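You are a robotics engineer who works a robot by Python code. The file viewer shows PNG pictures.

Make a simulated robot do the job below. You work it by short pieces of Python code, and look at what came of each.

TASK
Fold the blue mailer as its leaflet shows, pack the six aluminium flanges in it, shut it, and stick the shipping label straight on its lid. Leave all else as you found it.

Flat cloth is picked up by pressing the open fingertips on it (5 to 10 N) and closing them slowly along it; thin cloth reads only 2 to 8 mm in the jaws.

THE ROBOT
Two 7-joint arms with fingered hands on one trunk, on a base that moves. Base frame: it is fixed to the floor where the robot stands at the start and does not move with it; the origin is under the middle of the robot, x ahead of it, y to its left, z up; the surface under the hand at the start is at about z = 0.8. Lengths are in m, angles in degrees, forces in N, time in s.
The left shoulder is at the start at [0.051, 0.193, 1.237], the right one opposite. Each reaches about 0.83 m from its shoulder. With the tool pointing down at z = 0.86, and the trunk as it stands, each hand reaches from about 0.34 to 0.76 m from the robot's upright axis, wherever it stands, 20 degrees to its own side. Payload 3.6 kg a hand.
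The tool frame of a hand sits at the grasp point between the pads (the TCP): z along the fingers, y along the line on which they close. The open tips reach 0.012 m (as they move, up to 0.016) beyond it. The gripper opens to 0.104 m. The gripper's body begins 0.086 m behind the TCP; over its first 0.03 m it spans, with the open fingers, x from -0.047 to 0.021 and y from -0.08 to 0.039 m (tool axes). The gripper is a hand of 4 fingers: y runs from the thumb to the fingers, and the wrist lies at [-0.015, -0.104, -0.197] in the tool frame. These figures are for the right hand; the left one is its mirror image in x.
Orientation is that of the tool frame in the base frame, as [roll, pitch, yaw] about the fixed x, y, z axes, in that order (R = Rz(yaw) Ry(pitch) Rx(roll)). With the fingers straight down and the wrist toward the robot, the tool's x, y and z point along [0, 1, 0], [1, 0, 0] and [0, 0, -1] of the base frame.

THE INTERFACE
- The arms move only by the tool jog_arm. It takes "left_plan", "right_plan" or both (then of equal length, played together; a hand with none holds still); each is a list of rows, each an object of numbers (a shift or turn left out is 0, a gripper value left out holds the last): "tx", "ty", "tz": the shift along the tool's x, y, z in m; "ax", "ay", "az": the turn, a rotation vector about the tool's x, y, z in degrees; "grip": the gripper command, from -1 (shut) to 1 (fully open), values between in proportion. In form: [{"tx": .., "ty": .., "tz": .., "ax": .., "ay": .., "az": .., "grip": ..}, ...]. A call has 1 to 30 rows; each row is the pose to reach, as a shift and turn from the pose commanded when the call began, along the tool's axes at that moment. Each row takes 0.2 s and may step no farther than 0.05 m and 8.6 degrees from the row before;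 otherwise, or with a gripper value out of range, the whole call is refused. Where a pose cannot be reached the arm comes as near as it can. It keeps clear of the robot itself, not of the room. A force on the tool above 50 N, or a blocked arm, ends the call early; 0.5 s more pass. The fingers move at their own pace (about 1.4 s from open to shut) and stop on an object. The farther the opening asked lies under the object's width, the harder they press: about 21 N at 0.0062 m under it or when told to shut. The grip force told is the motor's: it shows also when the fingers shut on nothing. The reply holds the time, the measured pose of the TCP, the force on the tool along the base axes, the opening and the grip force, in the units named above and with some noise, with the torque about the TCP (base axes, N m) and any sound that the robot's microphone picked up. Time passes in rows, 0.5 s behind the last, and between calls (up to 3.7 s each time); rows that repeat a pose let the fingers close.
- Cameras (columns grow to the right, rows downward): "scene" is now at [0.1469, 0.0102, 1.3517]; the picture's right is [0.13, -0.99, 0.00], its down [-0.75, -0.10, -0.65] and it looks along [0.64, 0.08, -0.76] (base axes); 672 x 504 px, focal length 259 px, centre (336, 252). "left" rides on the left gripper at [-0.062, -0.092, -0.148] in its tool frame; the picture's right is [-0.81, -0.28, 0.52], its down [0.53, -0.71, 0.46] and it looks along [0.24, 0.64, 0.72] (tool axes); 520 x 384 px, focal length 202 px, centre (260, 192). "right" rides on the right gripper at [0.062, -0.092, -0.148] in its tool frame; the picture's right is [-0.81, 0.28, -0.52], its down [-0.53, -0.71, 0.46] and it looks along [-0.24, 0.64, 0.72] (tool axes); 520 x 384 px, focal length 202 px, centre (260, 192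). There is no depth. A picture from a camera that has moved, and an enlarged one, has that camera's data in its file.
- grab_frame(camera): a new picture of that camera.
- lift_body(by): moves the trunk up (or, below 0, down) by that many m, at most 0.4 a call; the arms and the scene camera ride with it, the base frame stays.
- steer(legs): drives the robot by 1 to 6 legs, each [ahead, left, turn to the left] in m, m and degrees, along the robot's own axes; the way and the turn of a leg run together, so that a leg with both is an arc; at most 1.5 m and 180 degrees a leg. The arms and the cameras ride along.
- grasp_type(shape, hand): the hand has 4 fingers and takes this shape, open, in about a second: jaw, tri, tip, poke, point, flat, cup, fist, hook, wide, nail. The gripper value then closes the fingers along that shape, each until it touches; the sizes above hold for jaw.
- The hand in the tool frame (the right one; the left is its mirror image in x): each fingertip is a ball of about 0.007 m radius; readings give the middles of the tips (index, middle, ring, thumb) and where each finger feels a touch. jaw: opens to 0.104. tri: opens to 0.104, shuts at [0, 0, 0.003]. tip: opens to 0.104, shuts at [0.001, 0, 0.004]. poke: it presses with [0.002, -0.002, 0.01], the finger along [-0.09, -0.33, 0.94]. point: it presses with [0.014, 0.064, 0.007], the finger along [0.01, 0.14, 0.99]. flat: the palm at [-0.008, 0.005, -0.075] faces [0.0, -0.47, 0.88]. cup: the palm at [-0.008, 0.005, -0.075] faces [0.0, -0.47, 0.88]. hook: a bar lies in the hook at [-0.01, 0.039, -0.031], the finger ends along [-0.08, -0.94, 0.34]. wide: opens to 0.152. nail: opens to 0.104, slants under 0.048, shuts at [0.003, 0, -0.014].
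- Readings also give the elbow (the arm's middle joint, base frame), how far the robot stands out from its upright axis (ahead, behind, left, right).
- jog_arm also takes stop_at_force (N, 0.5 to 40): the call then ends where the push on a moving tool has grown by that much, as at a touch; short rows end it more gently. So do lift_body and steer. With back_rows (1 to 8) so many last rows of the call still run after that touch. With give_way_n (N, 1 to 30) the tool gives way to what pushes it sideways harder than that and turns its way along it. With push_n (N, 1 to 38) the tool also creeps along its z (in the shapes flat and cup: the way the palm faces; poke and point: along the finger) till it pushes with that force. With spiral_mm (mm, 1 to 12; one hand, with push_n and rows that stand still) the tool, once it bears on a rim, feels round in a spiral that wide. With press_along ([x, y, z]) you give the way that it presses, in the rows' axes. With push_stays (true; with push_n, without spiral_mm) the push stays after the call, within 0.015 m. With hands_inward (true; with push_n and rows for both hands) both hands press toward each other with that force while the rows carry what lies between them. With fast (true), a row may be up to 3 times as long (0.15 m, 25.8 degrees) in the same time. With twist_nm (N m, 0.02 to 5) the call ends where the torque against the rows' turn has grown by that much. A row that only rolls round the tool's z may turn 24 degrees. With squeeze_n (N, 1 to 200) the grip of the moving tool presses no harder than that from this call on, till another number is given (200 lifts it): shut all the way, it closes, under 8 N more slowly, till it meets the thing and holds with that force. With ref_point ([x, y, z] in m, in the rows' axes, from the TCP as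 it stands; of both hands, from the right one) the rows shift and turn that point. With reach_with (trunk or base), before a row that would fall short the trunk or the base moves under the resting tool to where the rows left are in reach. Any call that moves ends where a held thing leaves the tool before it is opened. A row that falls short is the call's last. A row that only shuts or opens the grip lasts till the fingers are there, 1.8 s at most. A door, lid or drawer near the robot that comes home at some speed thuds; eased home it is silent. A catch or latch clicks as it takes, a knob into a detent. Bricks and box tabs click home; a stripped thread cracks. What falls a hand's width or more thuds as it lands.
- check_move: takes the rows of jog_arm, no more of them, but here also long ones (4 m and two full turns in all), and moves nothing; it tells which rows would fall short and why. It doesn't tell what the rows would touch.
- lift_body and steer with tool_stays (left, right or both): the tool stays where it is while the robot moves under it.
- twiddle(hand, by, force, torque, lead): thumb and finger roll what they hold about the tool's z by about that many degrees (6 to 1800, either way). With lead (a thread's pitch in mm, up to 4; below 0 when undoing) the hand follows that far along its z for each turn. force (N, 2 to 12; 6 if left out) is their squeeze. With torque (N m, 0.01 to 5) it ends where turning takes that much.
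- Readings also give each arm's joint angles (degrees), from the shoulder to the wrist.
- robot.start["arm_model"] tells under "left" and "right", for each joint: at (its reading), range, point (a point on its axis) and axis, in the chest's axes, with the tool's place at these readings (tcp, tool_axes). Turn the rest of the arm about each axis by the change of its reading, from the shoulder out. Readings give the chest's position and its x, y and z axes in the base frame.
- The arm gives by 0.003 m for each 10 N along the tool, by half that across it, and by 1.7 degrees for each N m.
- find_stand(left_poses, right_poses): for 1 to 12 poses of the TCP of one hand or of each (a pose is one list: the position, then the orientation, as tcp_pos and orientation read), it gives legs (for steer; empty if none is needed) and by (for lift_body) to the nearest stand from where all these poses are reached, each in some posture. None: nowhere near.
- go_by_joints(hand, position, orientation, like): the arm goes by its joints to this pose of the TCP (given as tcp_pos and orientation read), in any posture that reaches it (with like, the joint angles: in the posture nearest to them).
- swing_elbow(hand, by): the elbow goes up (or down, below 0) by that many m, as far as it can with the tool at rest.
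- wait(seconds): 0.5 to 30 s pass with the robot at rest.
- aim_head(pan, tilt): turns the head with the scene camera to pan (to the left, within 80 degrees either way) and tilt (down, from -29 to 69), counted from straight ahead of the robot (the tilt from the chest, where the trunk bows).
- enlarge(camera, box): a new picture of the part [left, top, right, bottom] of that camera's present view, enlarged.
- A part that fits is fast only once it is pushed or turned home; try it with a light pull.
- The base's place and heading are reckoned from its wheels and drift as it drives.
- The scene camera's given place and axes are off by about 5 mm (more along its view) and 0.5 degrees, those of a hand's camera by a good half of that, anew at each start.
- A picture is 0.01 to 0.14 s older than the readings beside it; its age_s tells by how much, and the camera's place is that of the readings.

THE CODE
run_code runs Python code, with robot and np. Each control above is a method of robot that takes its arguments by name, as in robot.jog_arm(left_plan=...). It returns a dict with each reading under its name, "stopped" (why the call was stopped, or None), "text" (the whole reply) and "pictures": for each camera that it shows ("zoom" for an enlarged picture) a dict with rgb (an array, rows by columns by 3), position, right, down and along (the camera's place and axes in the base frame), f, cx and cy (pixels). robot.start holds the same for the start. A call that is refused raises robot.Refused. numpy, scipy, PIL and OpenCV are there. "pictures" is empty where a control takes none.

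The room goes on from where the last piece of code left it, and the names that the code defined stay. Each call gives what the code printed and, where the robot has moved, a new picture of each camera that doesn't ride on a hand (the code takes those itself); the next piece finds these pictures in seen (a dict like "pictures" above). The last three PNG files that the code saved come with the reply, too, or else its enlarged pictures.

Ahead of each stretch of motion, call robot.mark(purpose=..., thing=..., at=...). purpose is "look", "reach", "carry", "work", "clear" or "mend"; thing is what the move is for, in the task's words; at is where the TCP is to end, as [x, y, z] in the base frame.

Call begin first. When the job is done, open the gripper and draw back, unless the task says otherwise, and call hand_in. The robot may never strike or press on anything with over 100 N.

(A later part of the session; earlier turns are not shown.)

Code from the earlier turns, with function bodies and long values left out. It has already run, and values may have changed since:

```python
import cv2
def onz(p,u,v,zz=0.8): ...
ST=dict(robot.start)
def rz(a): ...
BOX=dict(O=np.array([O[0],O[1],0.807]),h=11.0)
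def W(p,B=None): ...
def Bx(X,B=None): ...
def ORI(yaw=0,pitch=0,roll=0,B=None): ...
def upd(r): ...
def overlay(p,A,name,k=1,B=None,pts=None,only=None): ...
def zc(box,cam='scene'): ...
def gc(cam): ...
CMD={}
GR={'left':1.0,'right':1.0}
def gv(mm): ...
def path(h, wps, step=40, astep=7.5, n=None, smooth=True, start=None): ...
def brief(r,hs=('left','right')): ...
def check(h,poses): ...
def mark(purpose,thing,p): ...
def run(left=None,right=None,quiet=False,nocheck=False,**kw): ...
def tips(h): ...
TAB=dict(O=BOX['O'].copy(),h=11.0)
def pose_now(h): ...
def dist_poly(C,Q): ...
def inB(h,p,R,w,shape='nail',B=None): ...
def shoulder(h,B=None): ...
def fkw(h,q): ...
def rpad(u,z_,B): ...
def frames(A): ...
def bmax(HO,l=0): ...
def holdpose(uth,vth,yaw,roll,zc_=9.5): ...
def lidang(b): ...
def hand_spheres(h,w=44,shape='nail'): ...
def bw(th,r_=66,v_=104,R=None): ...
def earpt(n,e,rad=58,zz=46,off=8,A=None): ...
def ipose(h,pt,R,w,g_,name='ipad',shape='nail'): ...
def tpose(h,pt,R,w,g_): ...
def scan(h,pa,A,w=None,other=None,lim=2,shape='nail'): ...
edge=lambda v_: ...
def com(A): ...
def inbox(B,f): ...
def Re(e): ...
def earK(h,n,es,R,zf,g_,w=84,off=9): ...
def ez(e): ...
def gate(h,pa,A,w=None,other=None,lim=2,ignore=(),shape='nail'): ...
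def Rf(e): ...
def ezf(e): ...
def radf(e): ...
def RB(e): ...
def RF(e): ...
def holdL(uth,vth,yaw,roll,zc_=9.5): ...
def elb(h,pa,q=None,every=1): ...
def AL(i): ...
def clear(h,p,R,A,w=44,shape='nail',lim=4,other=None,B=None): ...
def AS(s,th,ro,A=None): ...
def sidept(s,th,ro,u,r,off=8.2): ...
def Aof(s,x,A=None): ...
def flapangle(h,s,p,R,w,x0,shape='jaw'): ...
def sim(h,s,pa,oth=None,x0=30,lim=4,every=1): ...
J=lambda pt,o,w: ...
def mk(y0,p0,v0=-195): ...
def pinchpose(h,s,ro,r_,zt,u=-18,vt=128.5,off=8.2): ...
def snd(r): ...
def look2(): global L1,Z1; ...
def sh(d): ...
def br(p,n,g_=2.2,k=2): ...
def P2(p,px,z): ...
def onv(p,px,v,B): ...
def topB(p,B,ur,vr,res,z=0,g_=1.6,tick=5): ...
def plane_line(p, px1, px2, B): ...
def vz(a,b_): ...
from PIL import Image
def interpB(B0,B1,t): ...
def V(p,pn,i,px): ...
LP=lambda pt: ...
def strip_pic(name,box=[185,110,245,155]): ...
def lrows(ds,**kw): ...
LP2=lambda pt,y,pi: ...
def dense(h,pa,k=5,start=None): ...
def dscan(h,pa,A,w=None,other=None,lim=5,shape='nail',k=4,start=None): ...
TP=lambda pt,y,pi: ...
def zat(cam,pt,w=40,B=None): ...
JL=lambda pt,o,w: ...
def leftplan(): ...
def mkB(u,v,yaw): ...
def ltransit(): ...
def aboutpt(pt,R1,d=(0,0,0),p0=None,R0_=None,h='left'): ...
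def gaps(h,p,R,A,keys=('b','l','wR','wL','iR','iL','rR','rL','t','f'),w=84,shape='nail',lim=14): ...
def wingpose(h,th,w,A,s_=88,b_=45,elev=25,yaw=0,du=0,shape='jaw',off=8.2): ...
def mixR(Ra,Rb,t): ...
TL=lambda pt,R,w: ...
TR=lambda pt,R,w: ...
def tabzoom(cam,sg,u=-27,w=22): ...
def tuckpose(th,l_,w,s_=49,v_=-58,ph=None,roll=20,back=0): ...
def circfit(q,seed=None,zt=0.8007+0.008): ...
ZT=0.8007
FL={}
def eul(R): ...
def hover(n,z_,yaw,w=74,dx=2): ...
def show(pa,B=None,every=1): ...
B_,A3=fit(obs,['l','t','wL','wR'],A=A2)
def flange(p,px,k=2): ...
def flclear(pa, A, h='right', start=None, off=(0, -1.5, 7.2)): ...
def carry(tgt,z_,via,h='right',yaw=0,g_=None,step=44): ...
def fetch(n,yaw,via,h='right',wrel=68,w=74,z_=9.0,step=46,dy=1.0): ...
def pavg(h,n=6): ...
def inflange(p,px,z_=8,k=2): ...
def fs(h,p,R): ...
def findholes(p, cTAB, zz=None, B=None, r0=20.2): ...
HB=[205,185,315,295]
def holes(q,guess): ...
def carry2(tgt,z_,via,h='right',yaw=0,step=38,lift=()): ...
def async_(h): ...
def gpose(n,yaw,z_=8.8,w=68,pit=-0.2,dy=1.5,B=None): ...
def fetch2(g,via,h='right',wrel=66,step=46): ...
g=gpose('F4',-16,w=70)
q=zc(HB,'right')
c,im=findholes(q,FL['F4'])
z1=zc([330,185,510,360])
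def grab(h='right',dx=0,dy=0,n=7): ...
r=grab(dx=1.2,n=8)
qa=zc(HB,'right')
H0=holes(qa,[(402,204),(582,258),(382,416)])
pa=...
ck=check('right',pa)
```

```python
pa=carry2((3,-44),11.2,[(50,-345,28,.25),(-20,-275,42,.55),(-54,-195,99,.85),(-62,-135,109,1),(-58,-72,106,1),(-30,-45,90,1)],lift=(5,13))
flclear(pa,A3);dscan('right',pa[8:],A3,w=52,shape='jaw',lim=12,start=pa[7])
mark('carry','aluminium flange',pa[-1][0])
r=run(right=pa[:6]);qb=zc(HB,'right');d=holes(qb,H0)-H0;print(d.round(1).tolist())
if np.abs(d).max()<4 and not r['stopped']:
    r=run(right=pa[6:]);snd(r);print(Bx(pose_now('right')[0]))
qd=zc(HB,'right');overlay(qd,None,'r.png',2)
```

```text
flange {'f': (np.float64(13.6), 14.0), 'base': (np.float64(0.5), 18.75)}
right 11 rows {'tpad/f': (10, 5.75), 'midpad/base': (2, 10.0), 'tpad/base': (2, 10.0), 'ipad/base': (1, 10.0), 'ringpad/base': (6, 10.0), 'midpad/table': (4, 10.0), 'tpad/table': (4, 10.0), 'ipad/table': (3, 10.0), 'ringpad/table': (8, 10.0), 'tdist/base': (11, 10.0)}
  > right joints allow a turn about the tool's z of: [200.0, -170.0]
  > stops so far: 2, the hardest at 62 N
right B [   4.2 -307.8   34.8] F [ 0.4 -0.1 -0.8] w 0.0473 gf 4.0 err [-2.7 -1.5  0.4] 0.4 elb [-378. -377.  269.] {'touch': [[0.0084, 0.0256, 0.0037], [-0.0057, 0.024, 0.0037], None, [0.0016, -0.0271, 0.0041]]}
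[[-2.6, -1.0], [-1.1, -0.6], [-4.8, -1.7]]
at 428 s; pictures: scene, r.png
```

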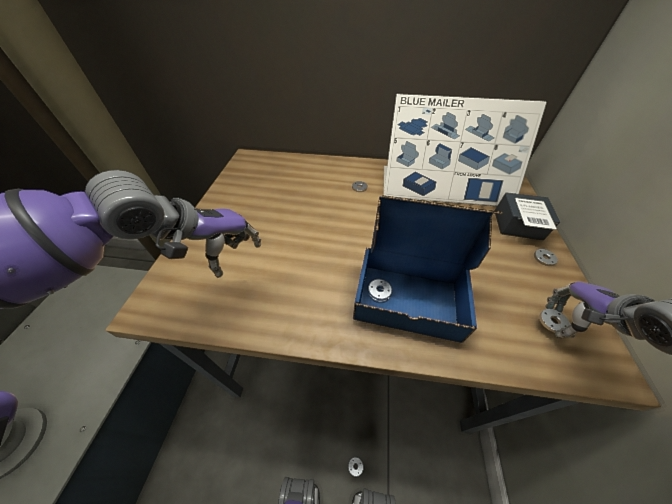

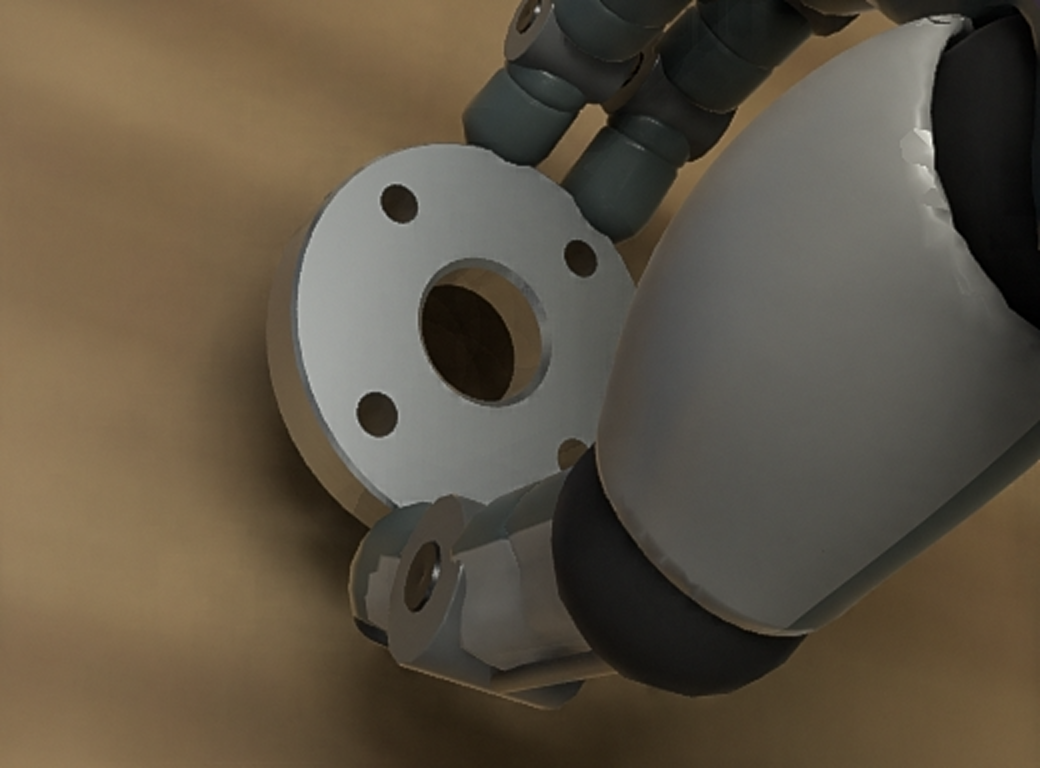

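```python
H1=holes(qd,H0);print(ST['right_fingertips'])
r=upd(robot.wait(seconds=1));qb=zc(HB,'right');d=holes(qb,H1)-H1;print(d.round(1).tolist(),ST['right_fingertips'])
if np.abs(d).max()<0.8:
    CMD['right'][0]=CMD['right'][0]+rz(BOX['h'])@np.array([-.0015,-.001,0])
    r=run(right=pa[6:]);snd(r);print(Bx(pose_now('right')[0]),ST['right_fingertips'])
qd=zc(HB,'right');overlay(qd,None,'r.png',2)
```

```text
[[0.0093, 0.0301, 0.0038], [-0.0089, 0.0294, 0.0037], [-0.0254, -0.0062, -0.0613], [0.001, -0.033, 0.0026]]
[[-0.0, -0.0], [0.0, -0.0], [0.0, 0.0]] [[0.0093, 0.0301, 0.0038], [-0.0089, 0.0294, 0.0037], [-0.0254, -0.0062, -0.0613], [0.001, -0.033, 0.0026]]
  > right joints allow a turn about the tool's z of: [110.0, -220.0]
  > stops so far: 2, the hardest at 62 N
right B [  3.1 -43.4  11.3] F [-0.7  1.   1.5] w 0.0469 gf 3.6 err [ 0.1  0.6 -0.5] 0.5 elb [-313. -256.  175.] {'touch': [[0.0104, 0.0264, 0.0061], [-0.0059, 0.0242, 0.0042], None, [0.001, -0.0273, 0.0039]]}
SOUND: []
[  4.0364 -44.8948  12.7344] [[0.0093, 0.0301, 0.0038], [-0.0089, 0.0294, 0.0037], [-0.0254, -0.0062, -0.0613], [0.001, -0.033, 0.0026]]
at 432 s; pictures: scene, r.png
```

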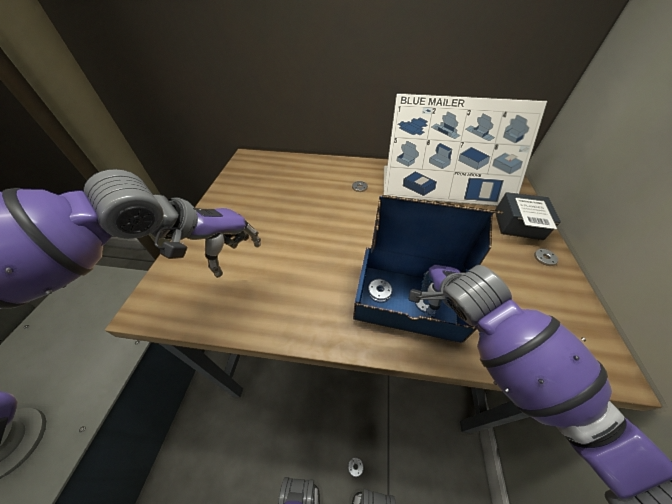

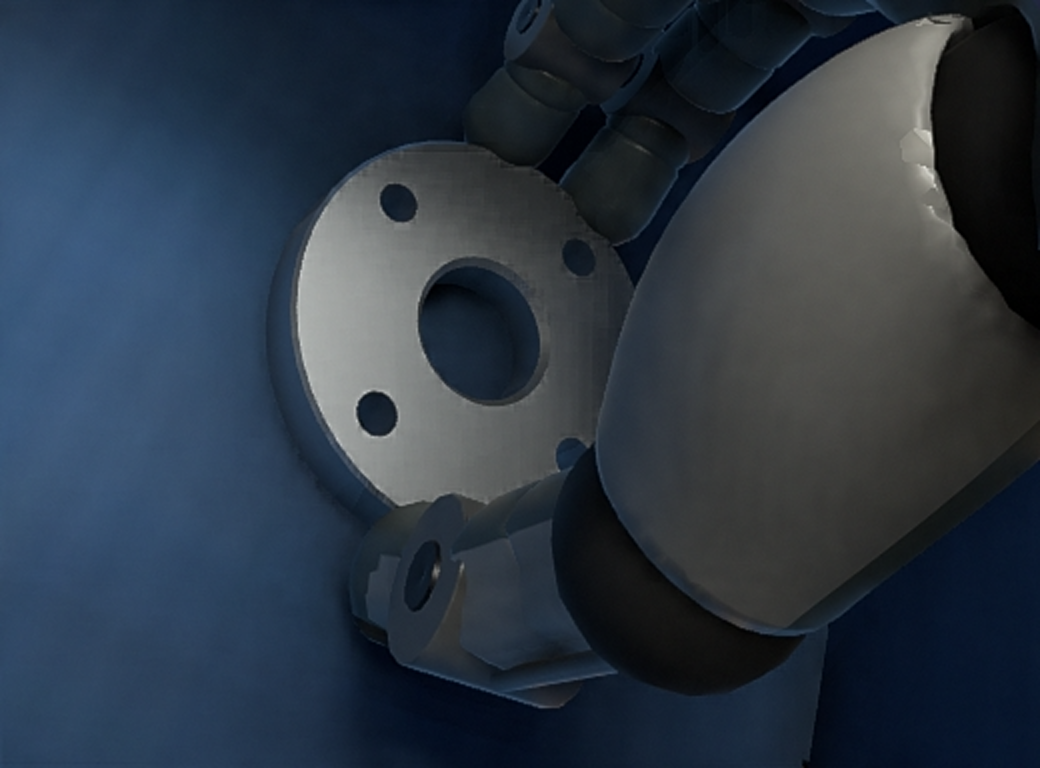

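```python
def P6(g): return list(g[0])+list(eul(g[1]))
for y6 in(0,-15,-30):
    r=robot.find_stand(left_poses=[P6(gpose('F6',y6))]);print('F6',y6,r['legs'],r['by'])
for y3 in(-30,-45,-60):
    r=robot.find_stand(right_poses=[P6(gpose('F3',y3))]);print('F3',y3,r['legs'],r['by'])
r=robot.find_stand(left_poses=[P6(gpose('F6',-20))],right_poses=[P6(gpose('F3',-55))]);print(r['legs'],r['by'])
# reach along u at several trunk heights: farthest flange place that needs no drive
for u in range(180,480,20):
    FL['T']=np.array([u,200,5.7]);r=robot.find_stand(left_poses=[P6(gpose('T',-10))]);print(u,r['legs'],r['by'])
print(Bx(shoulder('left'),TAB) if callable(shoulder) else shoulder)
```

```text
F6 0 [[0.3, 0.0, 0.0]] -0.1
F6 -15 [[0.3, 0.0, 0.0]] -0.1
F6 -30 [[0.3, 0.0, 0.0]] -0.1
F3 -30 [[0.075, -0.075, 0.0]] -0.1
F3 -45 [[0.075, -0.075, 0.0]] -0.1
F3 -60 [[0.075, -0.075, 0.0]] -0.1
[[0.3, 0.0, 0.0]] -0.1
180 [] -0.1
200 [] -0.1
220 [] -0.2
240 [] -0.2
260 [[0.075, 0.0, 0.0]] -0.1
280 [[0.075, 0.0, 0.0]] -0.1
300 [[0.075, 0.0, 0.0]] -0.2
320 [[0.15, 0.0, 0.0]] -0.1
340 [[0.15, 0.0, 0.0]] -0.1
360 [[0.15, 0.0, 0.0]] -0.1
380 [[0.15, 0.0, 0.0]] -0.2
400 [[0.225, 0.0, 0.0]] -0.1
420 [[0.225, 0.0, 0.0]] -0.1
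440 [[0.3, 0.0, 0.0]] 0.0
460 [[0.225, 0.0, 0.0]] -0.2
[-388603.2842  353882.1365  431929.    ]
at 432 s; pictures: scene
```

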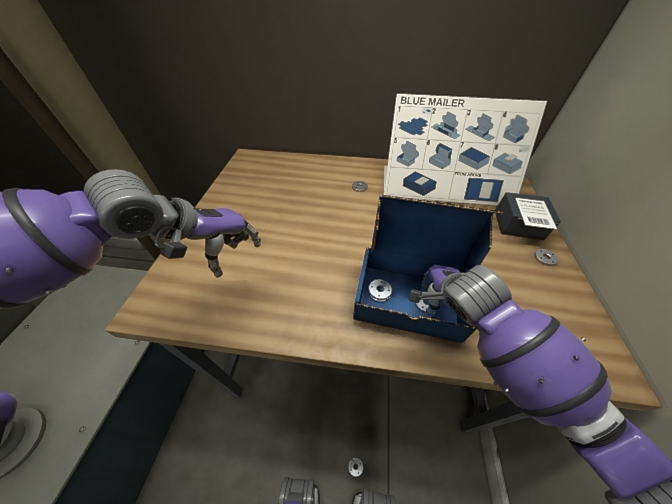

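```python
LBL=np.array([(388.5,-346.9,68),(382.7,-423.7,68),(267.4,-414.8,68),(272.9,-338.1,68)])
ps=gc('scene')
# leaflet corners: the lower ones stand on the table, the sheet leans back
a=Bx(onz(ps,767/2,390/2,ZT),TAB);print('leaflet foot',a.round(),Bx(onz(ps,770/2,335/2,ZT),TAB).round())
LEAF=np.array([(432,32,-2),(432,-335,-2),(500,-335,250),(500,32,250)],float)
def obst(h,pa,shape='jaw',lim=25,start=None,w=None):
    res={}
    for i,(p,R,g_) in enumerate(dense(h,pa,3,start)):
        N,C,Rr=inB(h,p,R,w or (g_+1)*52,shape,TAB)
        D={'label':dist_poly(C,LBL)-Rr,'leaflet':dist_poly(C,LEAF)-Rr,'wall':C[:,1]+521-Rr,
           'disp':np.linalg.norm(np.maximum(np.maximum([297,-440,-2]-C,C-[420,-315,68]),0),axis=1)-Rr}
        for k,d in D.items():
            if d.min()<lim and (k not in res or d.min()<res[k][0]): res[k]=(int(d.min()),str(N[d.argmin()]),round(i/3,1))
    print(h,'obst',res);return res
for yaw in(-35,-45,-55,-65):
    g=gpose('F3',yaw,w=70);obst('right',[g],start=(g[0]+[0,0,.05],g[1],g[2]),lim=60)
for yaw in(0,-15,-30):
    g=gpose('F6',yaw,w=70);obst('left',[g],start=(g[0]+[0,0,.05],g[1],g[2]),lim=60)
async_('right');async_('left')
gR=(W((10,-400,185),TAB),ORI(-45,0,0,TAB),gv(70));gL=(W((262,170,185),TAB),ORI(-18,0,0,TAB),gv(76))
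p,R=CMD['right'];up=[(p,R,gv(66)),(p+[0,0,.012],R,gv(66))]
prr=up+path('right',[(W((-8,-44,70)),R,gv(66)),(W((-50,-52,104)),R,gv(66)),(W((-66,-130,112)),mixR(R,gR[1],.1),gv(68)),(W((-52,-240,135)),mixR(R,gR[1],.5),gv(70)),gR],start=up[-1],step=46)
pll=path('left',[(W((120,270,175),TAB),mixR(CMD['left'][1],gL[1],.5),gv(80)),gL],n=len(prr))
print(check('right',prr),check('left',pll));dscan('right',prr,A3,shape='jaw',lim=12);dscan('left',pll,A3,shape='jaw',lim=40);obst('right',prr);obst('left',pll)
elb('right',prr[-1:]);elb('left',pll[-1:])
```

```text
leaflet foot [443.  30.  -2.] [614.  27.  -2.]
right obst {'label': (7, 'iprox', 0.7), 'wall': (47, 'ring', 0.0), 'disp': (17, 'iprox', 0.3)}
right obst {'label': (14, 'iprox', 0.7), 'wall': (43, 'ring', 0.0), 'disp': (22, 'iprox', 0.3)}
right obst {'label': (21, 'iprox', 0.7), 'wall': (41, 'ring', 0.0), 'disp': (30, 'iprox', 0.3)}
right obst {'label': (25, 'palm', 0.7), 'wall': (41, 'ring', 0.0), 'disp': (38, 'iprox', 0.3)}
left obst {}
left obst {'leaflet': (59, 'palm', 0.0)}
left obst {'leaflet': (54, 'palm', 0.0)}
every row is in reach every row is in reach
right 13 rows {'tpad/base': (2, -0.75), 'ipad/base': (0, -0.25), 'tdist/base': (11, -0.75), 'ringpad/base': (5, -0.25), 'midpad/base': (1, -0.75), 'midpad/table': (3, 0.0), 'tpad/table': (4, -0.75), 'ringpad/table': (8, -0.75), 'ipad/table': (3, -0.75), 'tdist/f': (10, 2.5), 'tpad/f': (6, 2.75), 'ring/ROOM': (6, 12.0)}
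left 13 rows {}
right obst {}
left obst {}
[-332. -357.  252.] [ -74. -337.  382.] 0.0 [ 27.  52.  15. 112.  29. -96.  45.]
[-89. 343. 335.] [167. 217. 382.] 0.0 [ 90.  16. -53.  58.  46. -67.  14.]
at 432 s; pictures: scene
```

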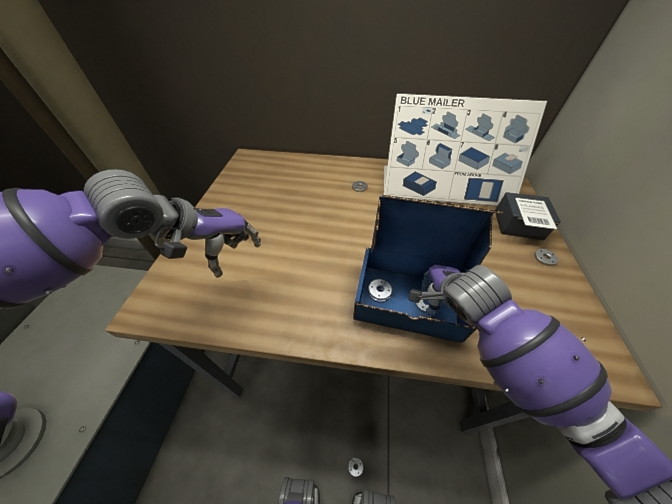

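```python
gR=(W((10,-400,185),TAB),ORI(-55,0,0,TAB),gv(70))
prr=up+path('right',[(W((-6,-44,70)),R,gv(66)),(W((-28,-44,104)),R,gv(66)),(W((-60,-76,114)),R,gv(66)),(W((-68,-140,118)),mixR(R,gR[1],.1),gv(68)),(W((-52,-240,138)),mixR(R,gR[1],.5),gv(70)),gR],start=up[-1],step=46)
pll=path('left',[(W((120,270,175),TAB),mixR(CMD['left'][1],gL[1],.5),gv(80)),gL],n=len(prr))
res=dscan('right',prr[2:],A3,shape='jaw',lim=12,start=prr[1])
mark('reach','aluminium flange',gpose('F3',-58)[0])
r=run(left=pll,right=prr);snd(r)
r=upd(robot.lift_body(by=-0.12));brief(r);print({k:ST[k] for k in('stands out','chest position','chest axes','trunk travel left (down, up)','head pan, tilt')})
async_('right');async_('left')
ps=gc('scene');overlay(ps,A3,'s.png',2);print(Bx(ps['position'],TAB),Bx(ST['chest position'],TAB))
```

```text
right 11 rows {'ring/wR': (11, 1.75), 'ring/ROOM': (4, 10.0)}
  > left joints allow a turn about the tool's z of: [30.0, -70.0]
  > right joints allow a turn about the tool's z of: [120.0, -210.0]
  > stops so far: 2, the hardest at 62 N
left B [202.8 226.3 184.6] F [ 0.4  0.3 -0.5] w 0.0737 gf 0.0 err [ 1.4  1.5 -0.4] 0.1 elb [-167.  357.  330.] {}
right B [   5.  -365.   184.9] F [-0.3  0.6 -0.5] w 0.0704 gf 0.1 err [ 0.3  1.6 -0.1] 0.2 elb [-334. -372.  281.] {}
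SOUND: []
  > stops so far: 2, the hardest at 62 N
left B [203.6 226.3  66. ] F [-0.1  0.2  0. ] w 0.0737 gf 0.0 err [   2.2    1.5 -119. ] 0.0 elb [-153.  346.  164.] {}
right B [   2.5 -365.8   66.6] F [-0.9 -0.2  0. ] w 0.0704 gf 0.0 err [  -2.2    0.8 -118.4] 0.2 elb [-321. -346.  118.] {}
{'stands out': [0.751, 0.275, 0.312, 0.554], 'chest position': [0.1024, 0.1979, 1.1242], 'chest axes': [[0.8329, 0.1644, -0.5285], [-0.1937, 0.9811, -0.0001], [0.5185, 0.1025, 0.8489]], 'trunk travel left (down, up)': [-0.344, 0.192], 'head pan, tilt': [7.3, 49.4]}
[-249.7053   95.5722  421.1647] [-368.6858   85.8045  321.2   ]
at 438 s; pictures: scene, s.png
```

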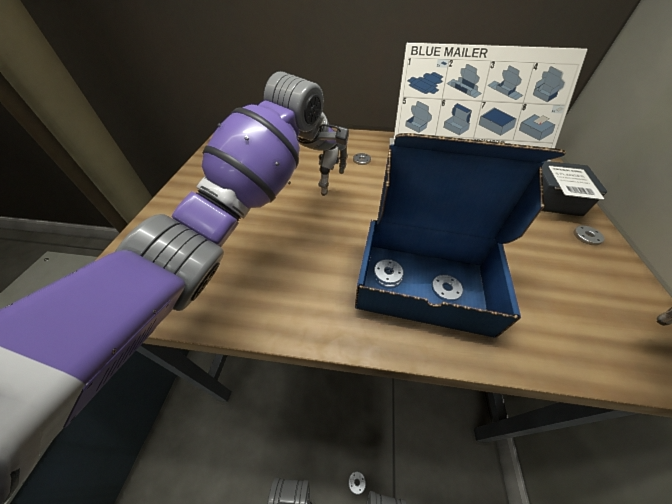

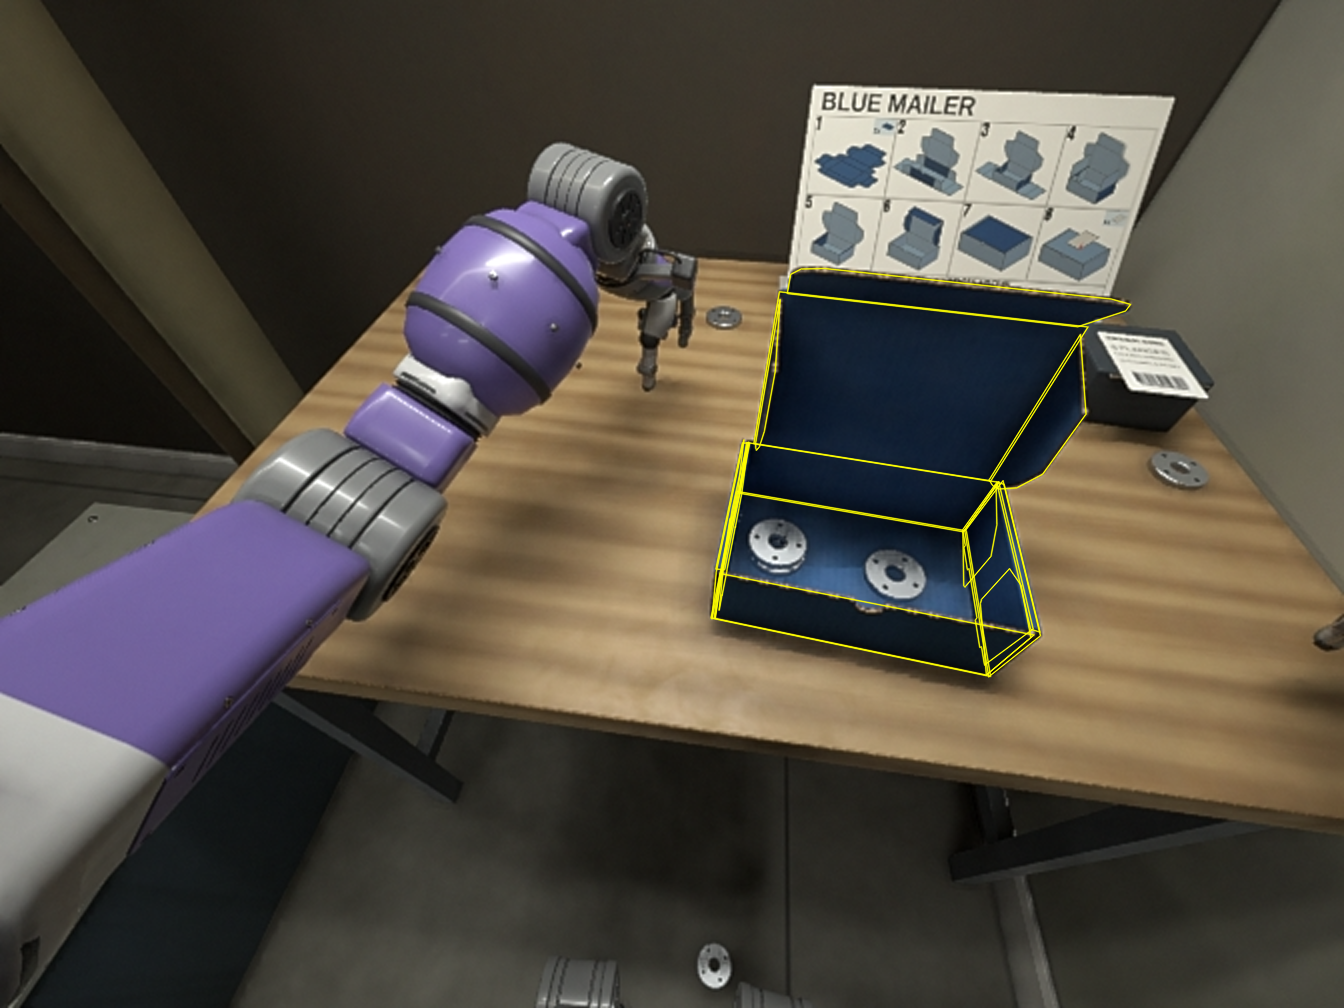

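```python
mark('look','aluminium flange',CMD['right'][0])
r=upd(robot.aim_head(pan=0,tilt=69))
ps=gc('scene');bx,by,bh=ST['robot x, y, heading'];RBf=dict(O=np.array([bx,by,0.]),h=bh)
pts=[W((a,l,800),RBf) for a in(60,100,130) for l in(-150,-100,-50,0,50,100,150)]
overlay(ps,None,'s.png',2,pts=pts);print(Bx(ps['position'],RBf),ps['along'])
```

```text
[ 161.3179   -0.938  1202.672 ] [ 0.3466  0.0704 -0.9354]
at 439 s; pictures: scene, s.png
```

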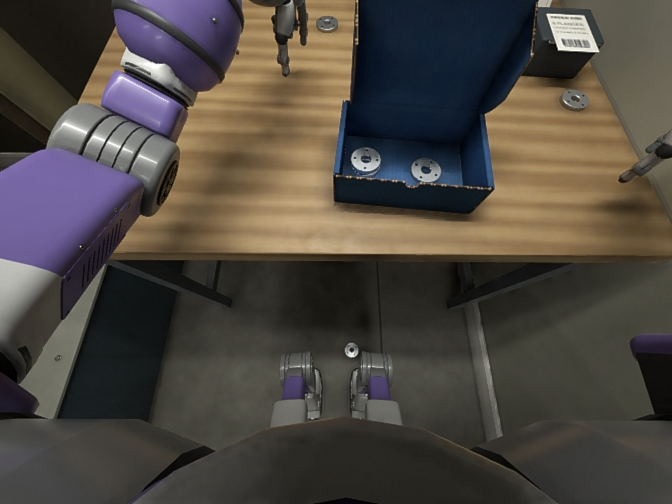

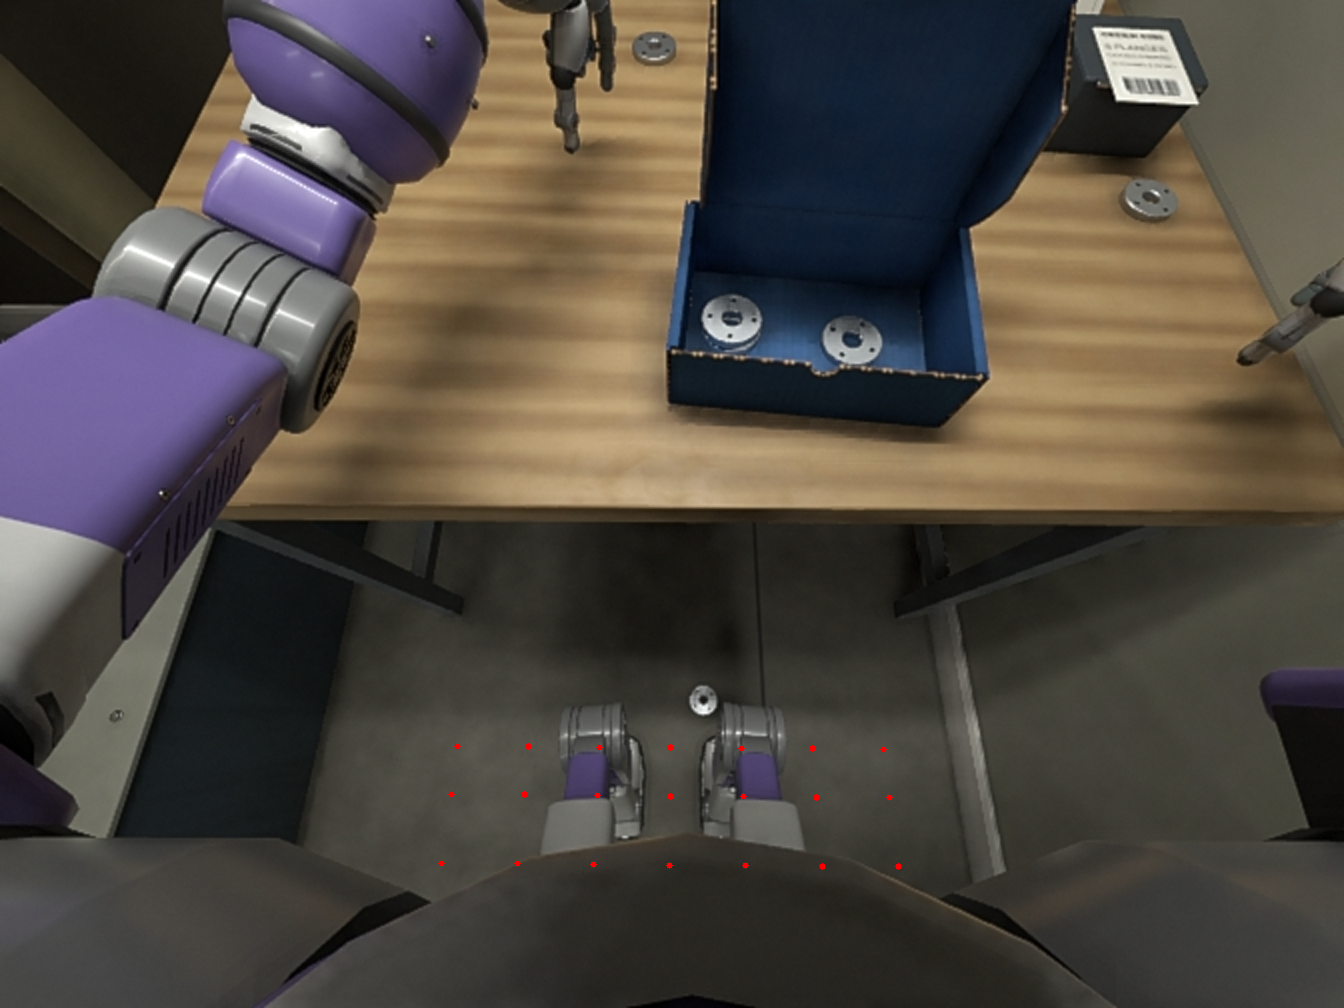

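```python
mark('reach','aluminium flange',gpose('F6',-15)[0])
r=upd(robot.grasp_type(shape='tri',hand='left'));GR['left']=1.0
d=rz(bh)@np.array([.19,0,0])
for h in('left','right'):
    pa=[(CMD[h][0]+d*t,CMD[h][1],GR[h]) for t in(.25,.5,.75,1)];obst(h,pa,lim=40);dscan(h,pa,A3,shape='jaw',lim=25)
```

```text
left obst {}
left 4 rows {}
right obst {'label': (34, 'idist', 3.7)}
right 4 rows {'ringpad/ROOM': (13, -0.75), 'iprox/ROOM': (25, -0.75), 'ring/ROOM': (4, -0.75), 'mid/ROOM': (15, -0.75), 'midpad/ROOM': (23, -0.75)}
at 440 s; pictures: scene
```

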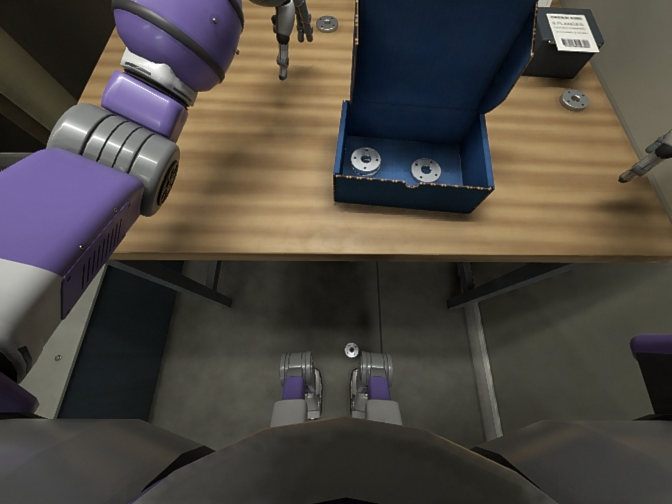

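```python
r=upd(robot.steer(legs=[[0.19,0,0]]));brief(r);print(ST['robot x, y, heading'],ST['stands out'])
async_('left');async_('right');print(Bx(CMD['left'][0],TAB),Bx(CMD['right'][0],TAB))
ql=zat('left',FL['F6'],110,TAB);c6,im1=findholes(ql,FL['F6']);qr=zat('right',FL['F3'],110,TAB);c3,im2=findholes(qr,FL['F3']);print(c6,c3)
Image.fromarray(np.hstack([im1,im2])).save('z.png');overlay(gc('left'),None,'l.png',2);overlay(gc('right'),None,'r.png',2)
```

```text
> stops so far: 2, the hardest at 62 N
left B [390.8 245.2  63.5] F [ 0.3 -0.6  0. ] w 0.0975 gf 0.1 err [188.1  20.3  -2.5] 0.1 elb [ 32. 365. 162.] {}
right B [ 192.5 -346.5   64.7] F [0.1 0.4 1. ] w 0.0705 gf 0.2 err [189.   19.4  -1.4] 0.1 elb [-130. -327.  116.] {}
[0.2251, 0.2243, 11.5] [0.773, 0.274, 0.312, 0.554]
[452.8508 171.4465  64.8412] [ 198.7667 -398.4945   65.1203]
[475.6095 112.0985   5.7   ] [ 222.9785 -410.7991    5.7   ]
at 446 s; pictures: scene, z.png, l.png, r.png
```

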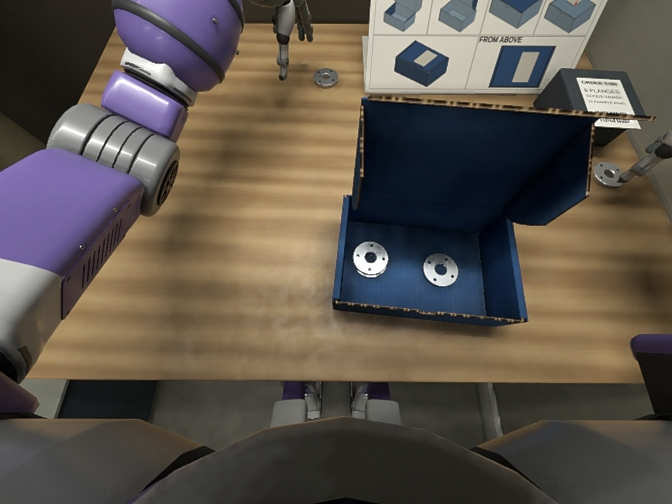

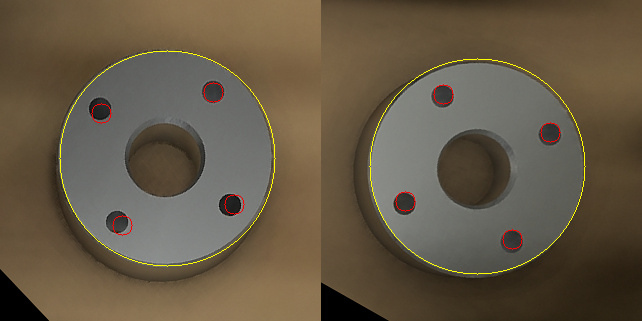

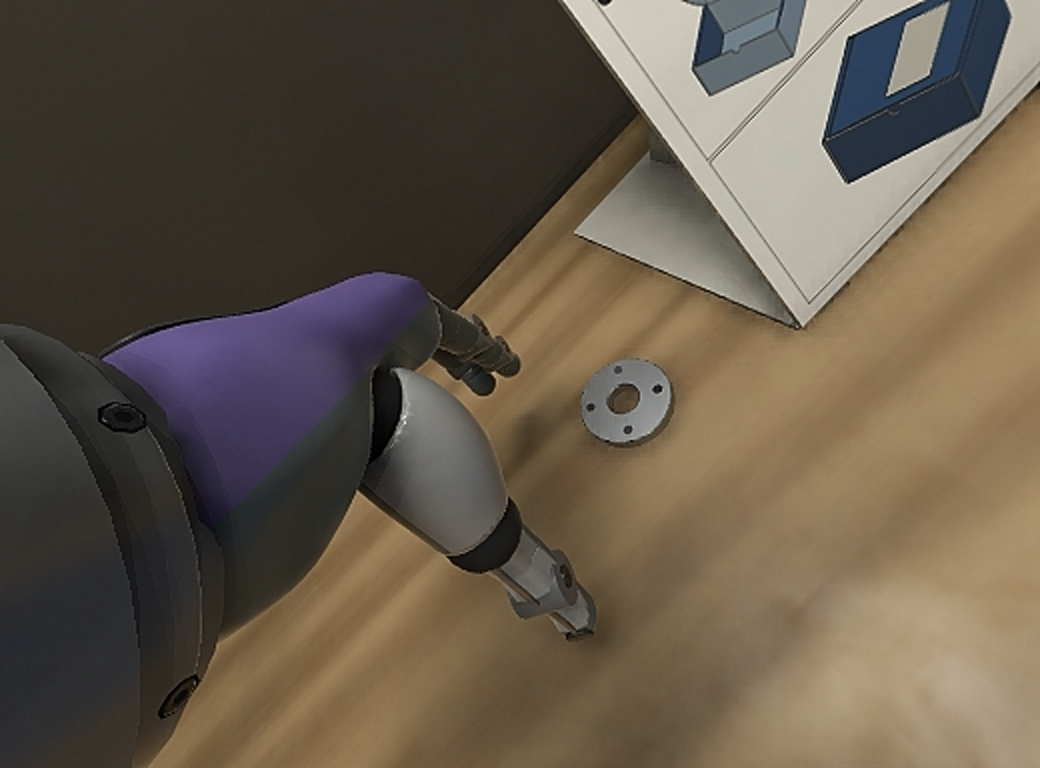

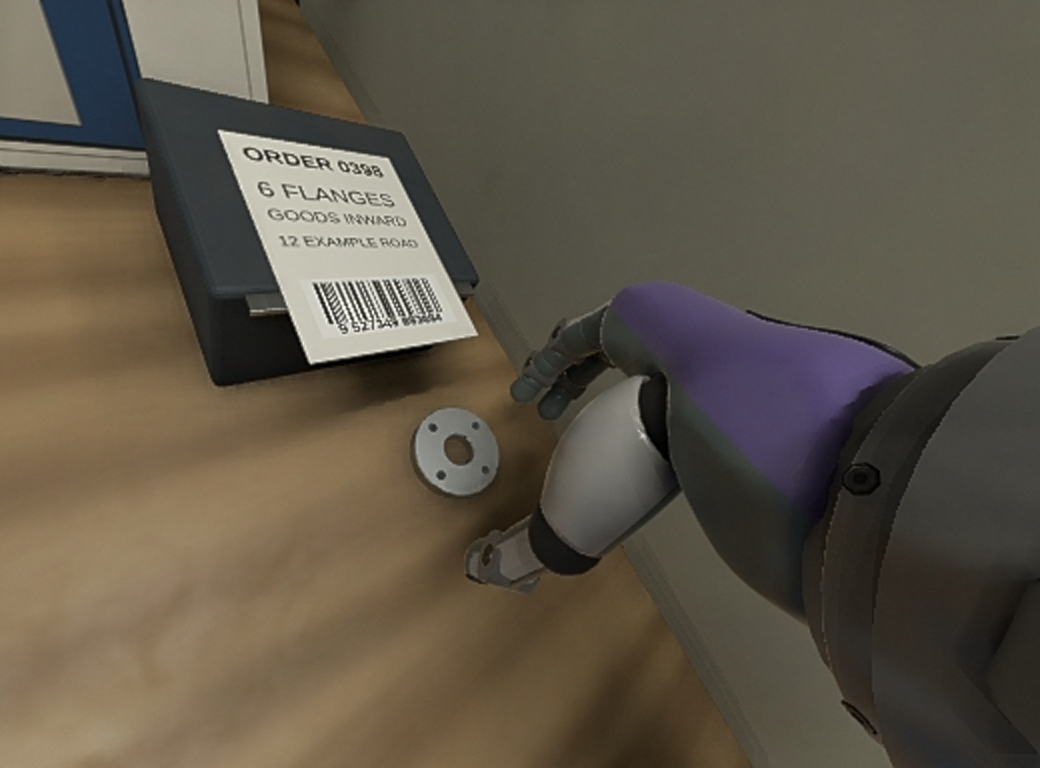

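```python
prLab=gc('right');zLab=zc([90,40,290,190],'right');zLeaf=zc([470,25,580,107.5]);overlay(zLeaf,None,'z.png',2);overlay(zLab,None,'z2.png',2)
FL['F6']=c6+[.2,.3,0];FL['F3']=c3
g6=gpose('F6',-14,z_=9.5,w=70);g3=gpose('F3',-58,z_=9.5,w=70)
def down(h,g): return [((CMD[h][0]*.55+g[0]*.45)*[1,1,0]+[0,0,g[0][2]+.046],mixR(CMD[h][1],g[1],.5),gv((GR[h]+1)*26+37)),(g[0]*.92*[1,1,0]+CMD[h][0]*.08*[1,1,0]+[0,0,g[0][2]+.034],g[1],gv(74)),(g[0]+[0,0,.02],g[1],gv(71)),(g[0]+[0,0,.006],g[1],g[2]),g]
pll=down('left',g6);prr=down('right',g3)
print(check('left',pll),check('right',prr));obst('left',pll,lim=40);obst('right',prr,lim=40);elb('left',pll[-1:]);elb('right',prr[-1:])
```

```text
every row is in reach every row is in reach
left obst {}
right obst {'label': (23, 'iprox', 4.3), 'disp': (33, 'iprox', 2.7)}
[118. 268. 171.] [380. 152. 207.] 0.0 [ 91.   1. -36.  51.  23. -66.  14.]
[-113. -334.  100.] [ 156. -332.  207.] 0.0 [ 37.  46.  12. 107.  17. -96.  54.]
at 450 s; pictures: scene, z.png, z2.png
```

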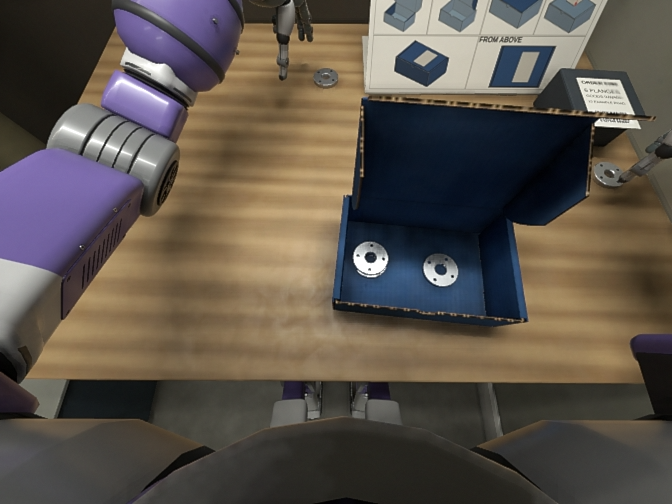

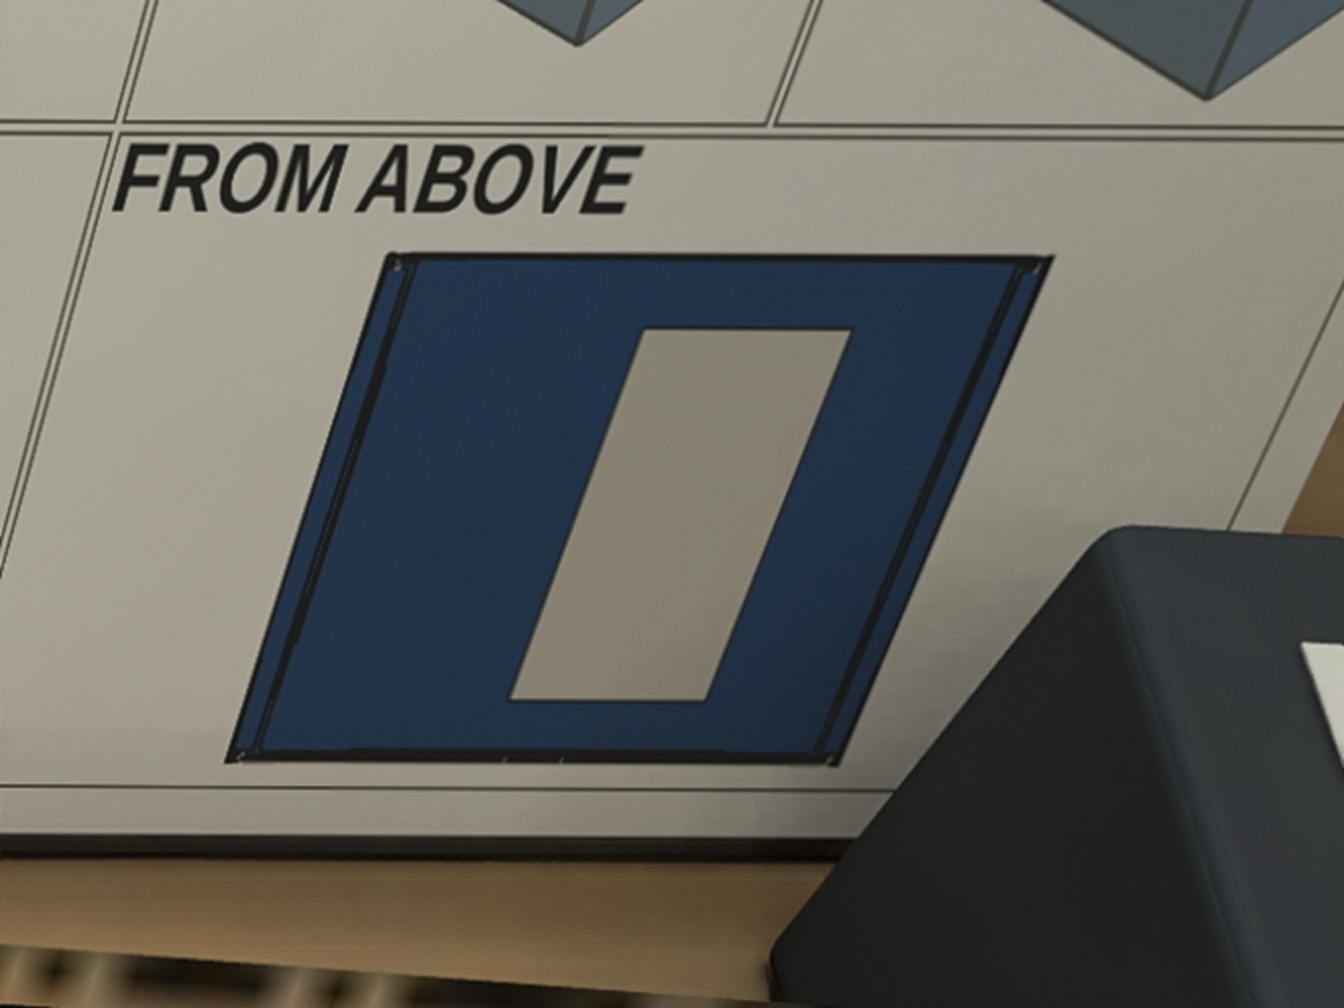

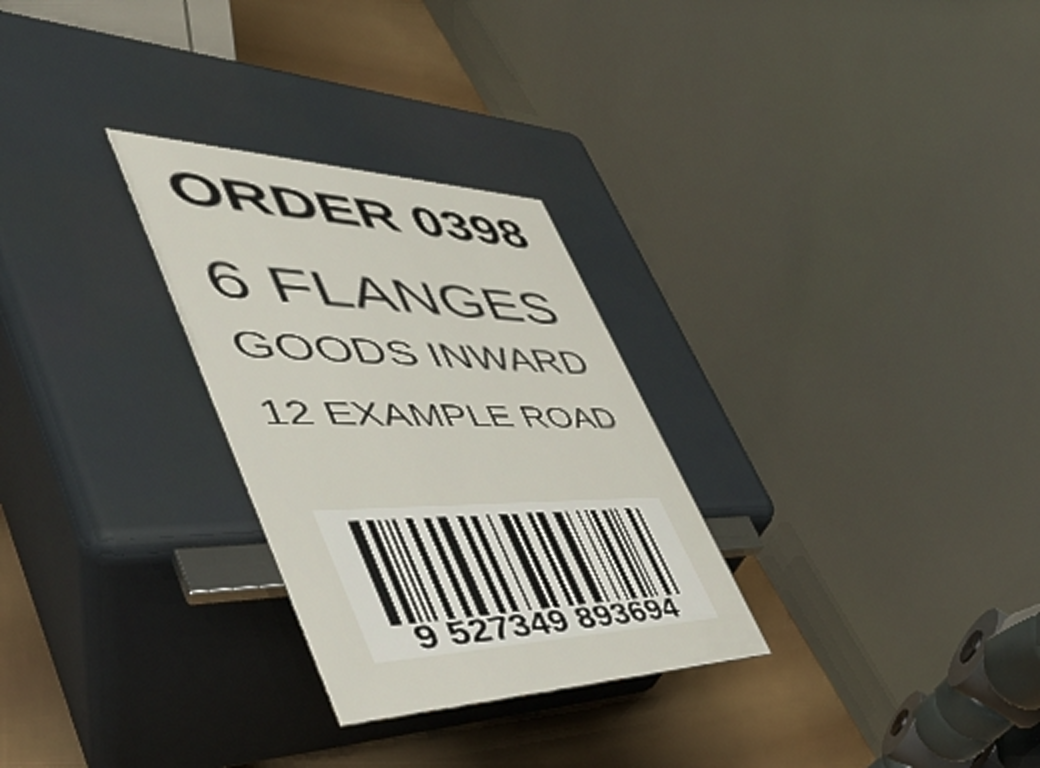

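```python
Hm=cv2.getPerspectiveTransform(np.float32([(388,253),(1055,256),(837,766),(225,763)]),np.float32([(79,119.5),(79,-119.5),(-79,-119.5),(-79,119.5)]))
LT=cv2.perspectiveTransform(np.float32([[(644,328),(853,329),(707,702),(510,700)]]),Hm)[0];print(LT.round(1),LT.mean(0))
print([Bx(onz(zLab,x/2,y/2,.803+.068),TAB).round(1) for x,y in[(105,128),(542,201),(770,653),(341,726)]])
mark('reach','aluminium flange',g6[0])
r=run(left=pll,right=prr,squeeze_n=4);async_('left');async_('right')
HBL=[205,185,315,295]
ql=zc(HBL,'left');qr=zc(HB,'right');overlay(ql,None,'l.png',2);overlay(qr,None,'r.png',2)
for h,q,n in(('left',ql,'F6'),('right',qr,'F3')):
    c,im=findholes(q,FL[n]);p,R=pose_now(h);print(h,c,'in tool',((W(c,TAB)-p)@R*1000).round(1),ST[h+'_fingertips'])
```

```text
[[ 57.8  18.1]
 [ 57.8 -57.7]
 [-57.9 -58.9]
 [-57.5  17.4]] [  0.0331 -20.2849]
[array([ 387. , -344.2,   68. ]), array([ 380.6, -423.3,   68. ]), array([ 262.3, -413.7,   68. ]), array([ 268.2, -335.1,   68. ])]
  > left joints allow a turn about the tool's z of: [30.0, -50.0]
  > right joints allow a turn about the tool's z of: [30.0, -170.0]
  > stops so far: 2, the hardest at 62 N
left B [420.7 187.6   9.4] F [0.5 0.3 0.4] w 0.0694 gf 0.1 err [-0.5  0.1 -0.1] 0.2 elb [ 49. 309. 164.] {}
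right B [ 217.2 -359.    10.2] F [-0.4  0.2  0.1] w 0.0717 gf 0.1 err [-1.4 -0.7  0.7] 0.2 elb [-126. -316.   99.] {}
left [482.8095 124.6485   5.7   ] in tool [15.4  3.   5.1] [[-0.0083, 0.0421, 0.0039], [0.0088, 0.0436, 0.0031], [0.0253, -0.0068, -0.0549], [0.0, -0.0437, 0.0031]]
right [ 214.2285 -398.2991    5.7   ] in tool [  0.1 -18.3   3.7] [[0.0081, 0.0423, 0.0035], [-0.0078, 0.042, 0.0044], [-0.0251, -0.0066, -0.056], [0.0003, -0.0425, 0.0032]]
at 452 s; pictures: scene, l.png, r.png
```

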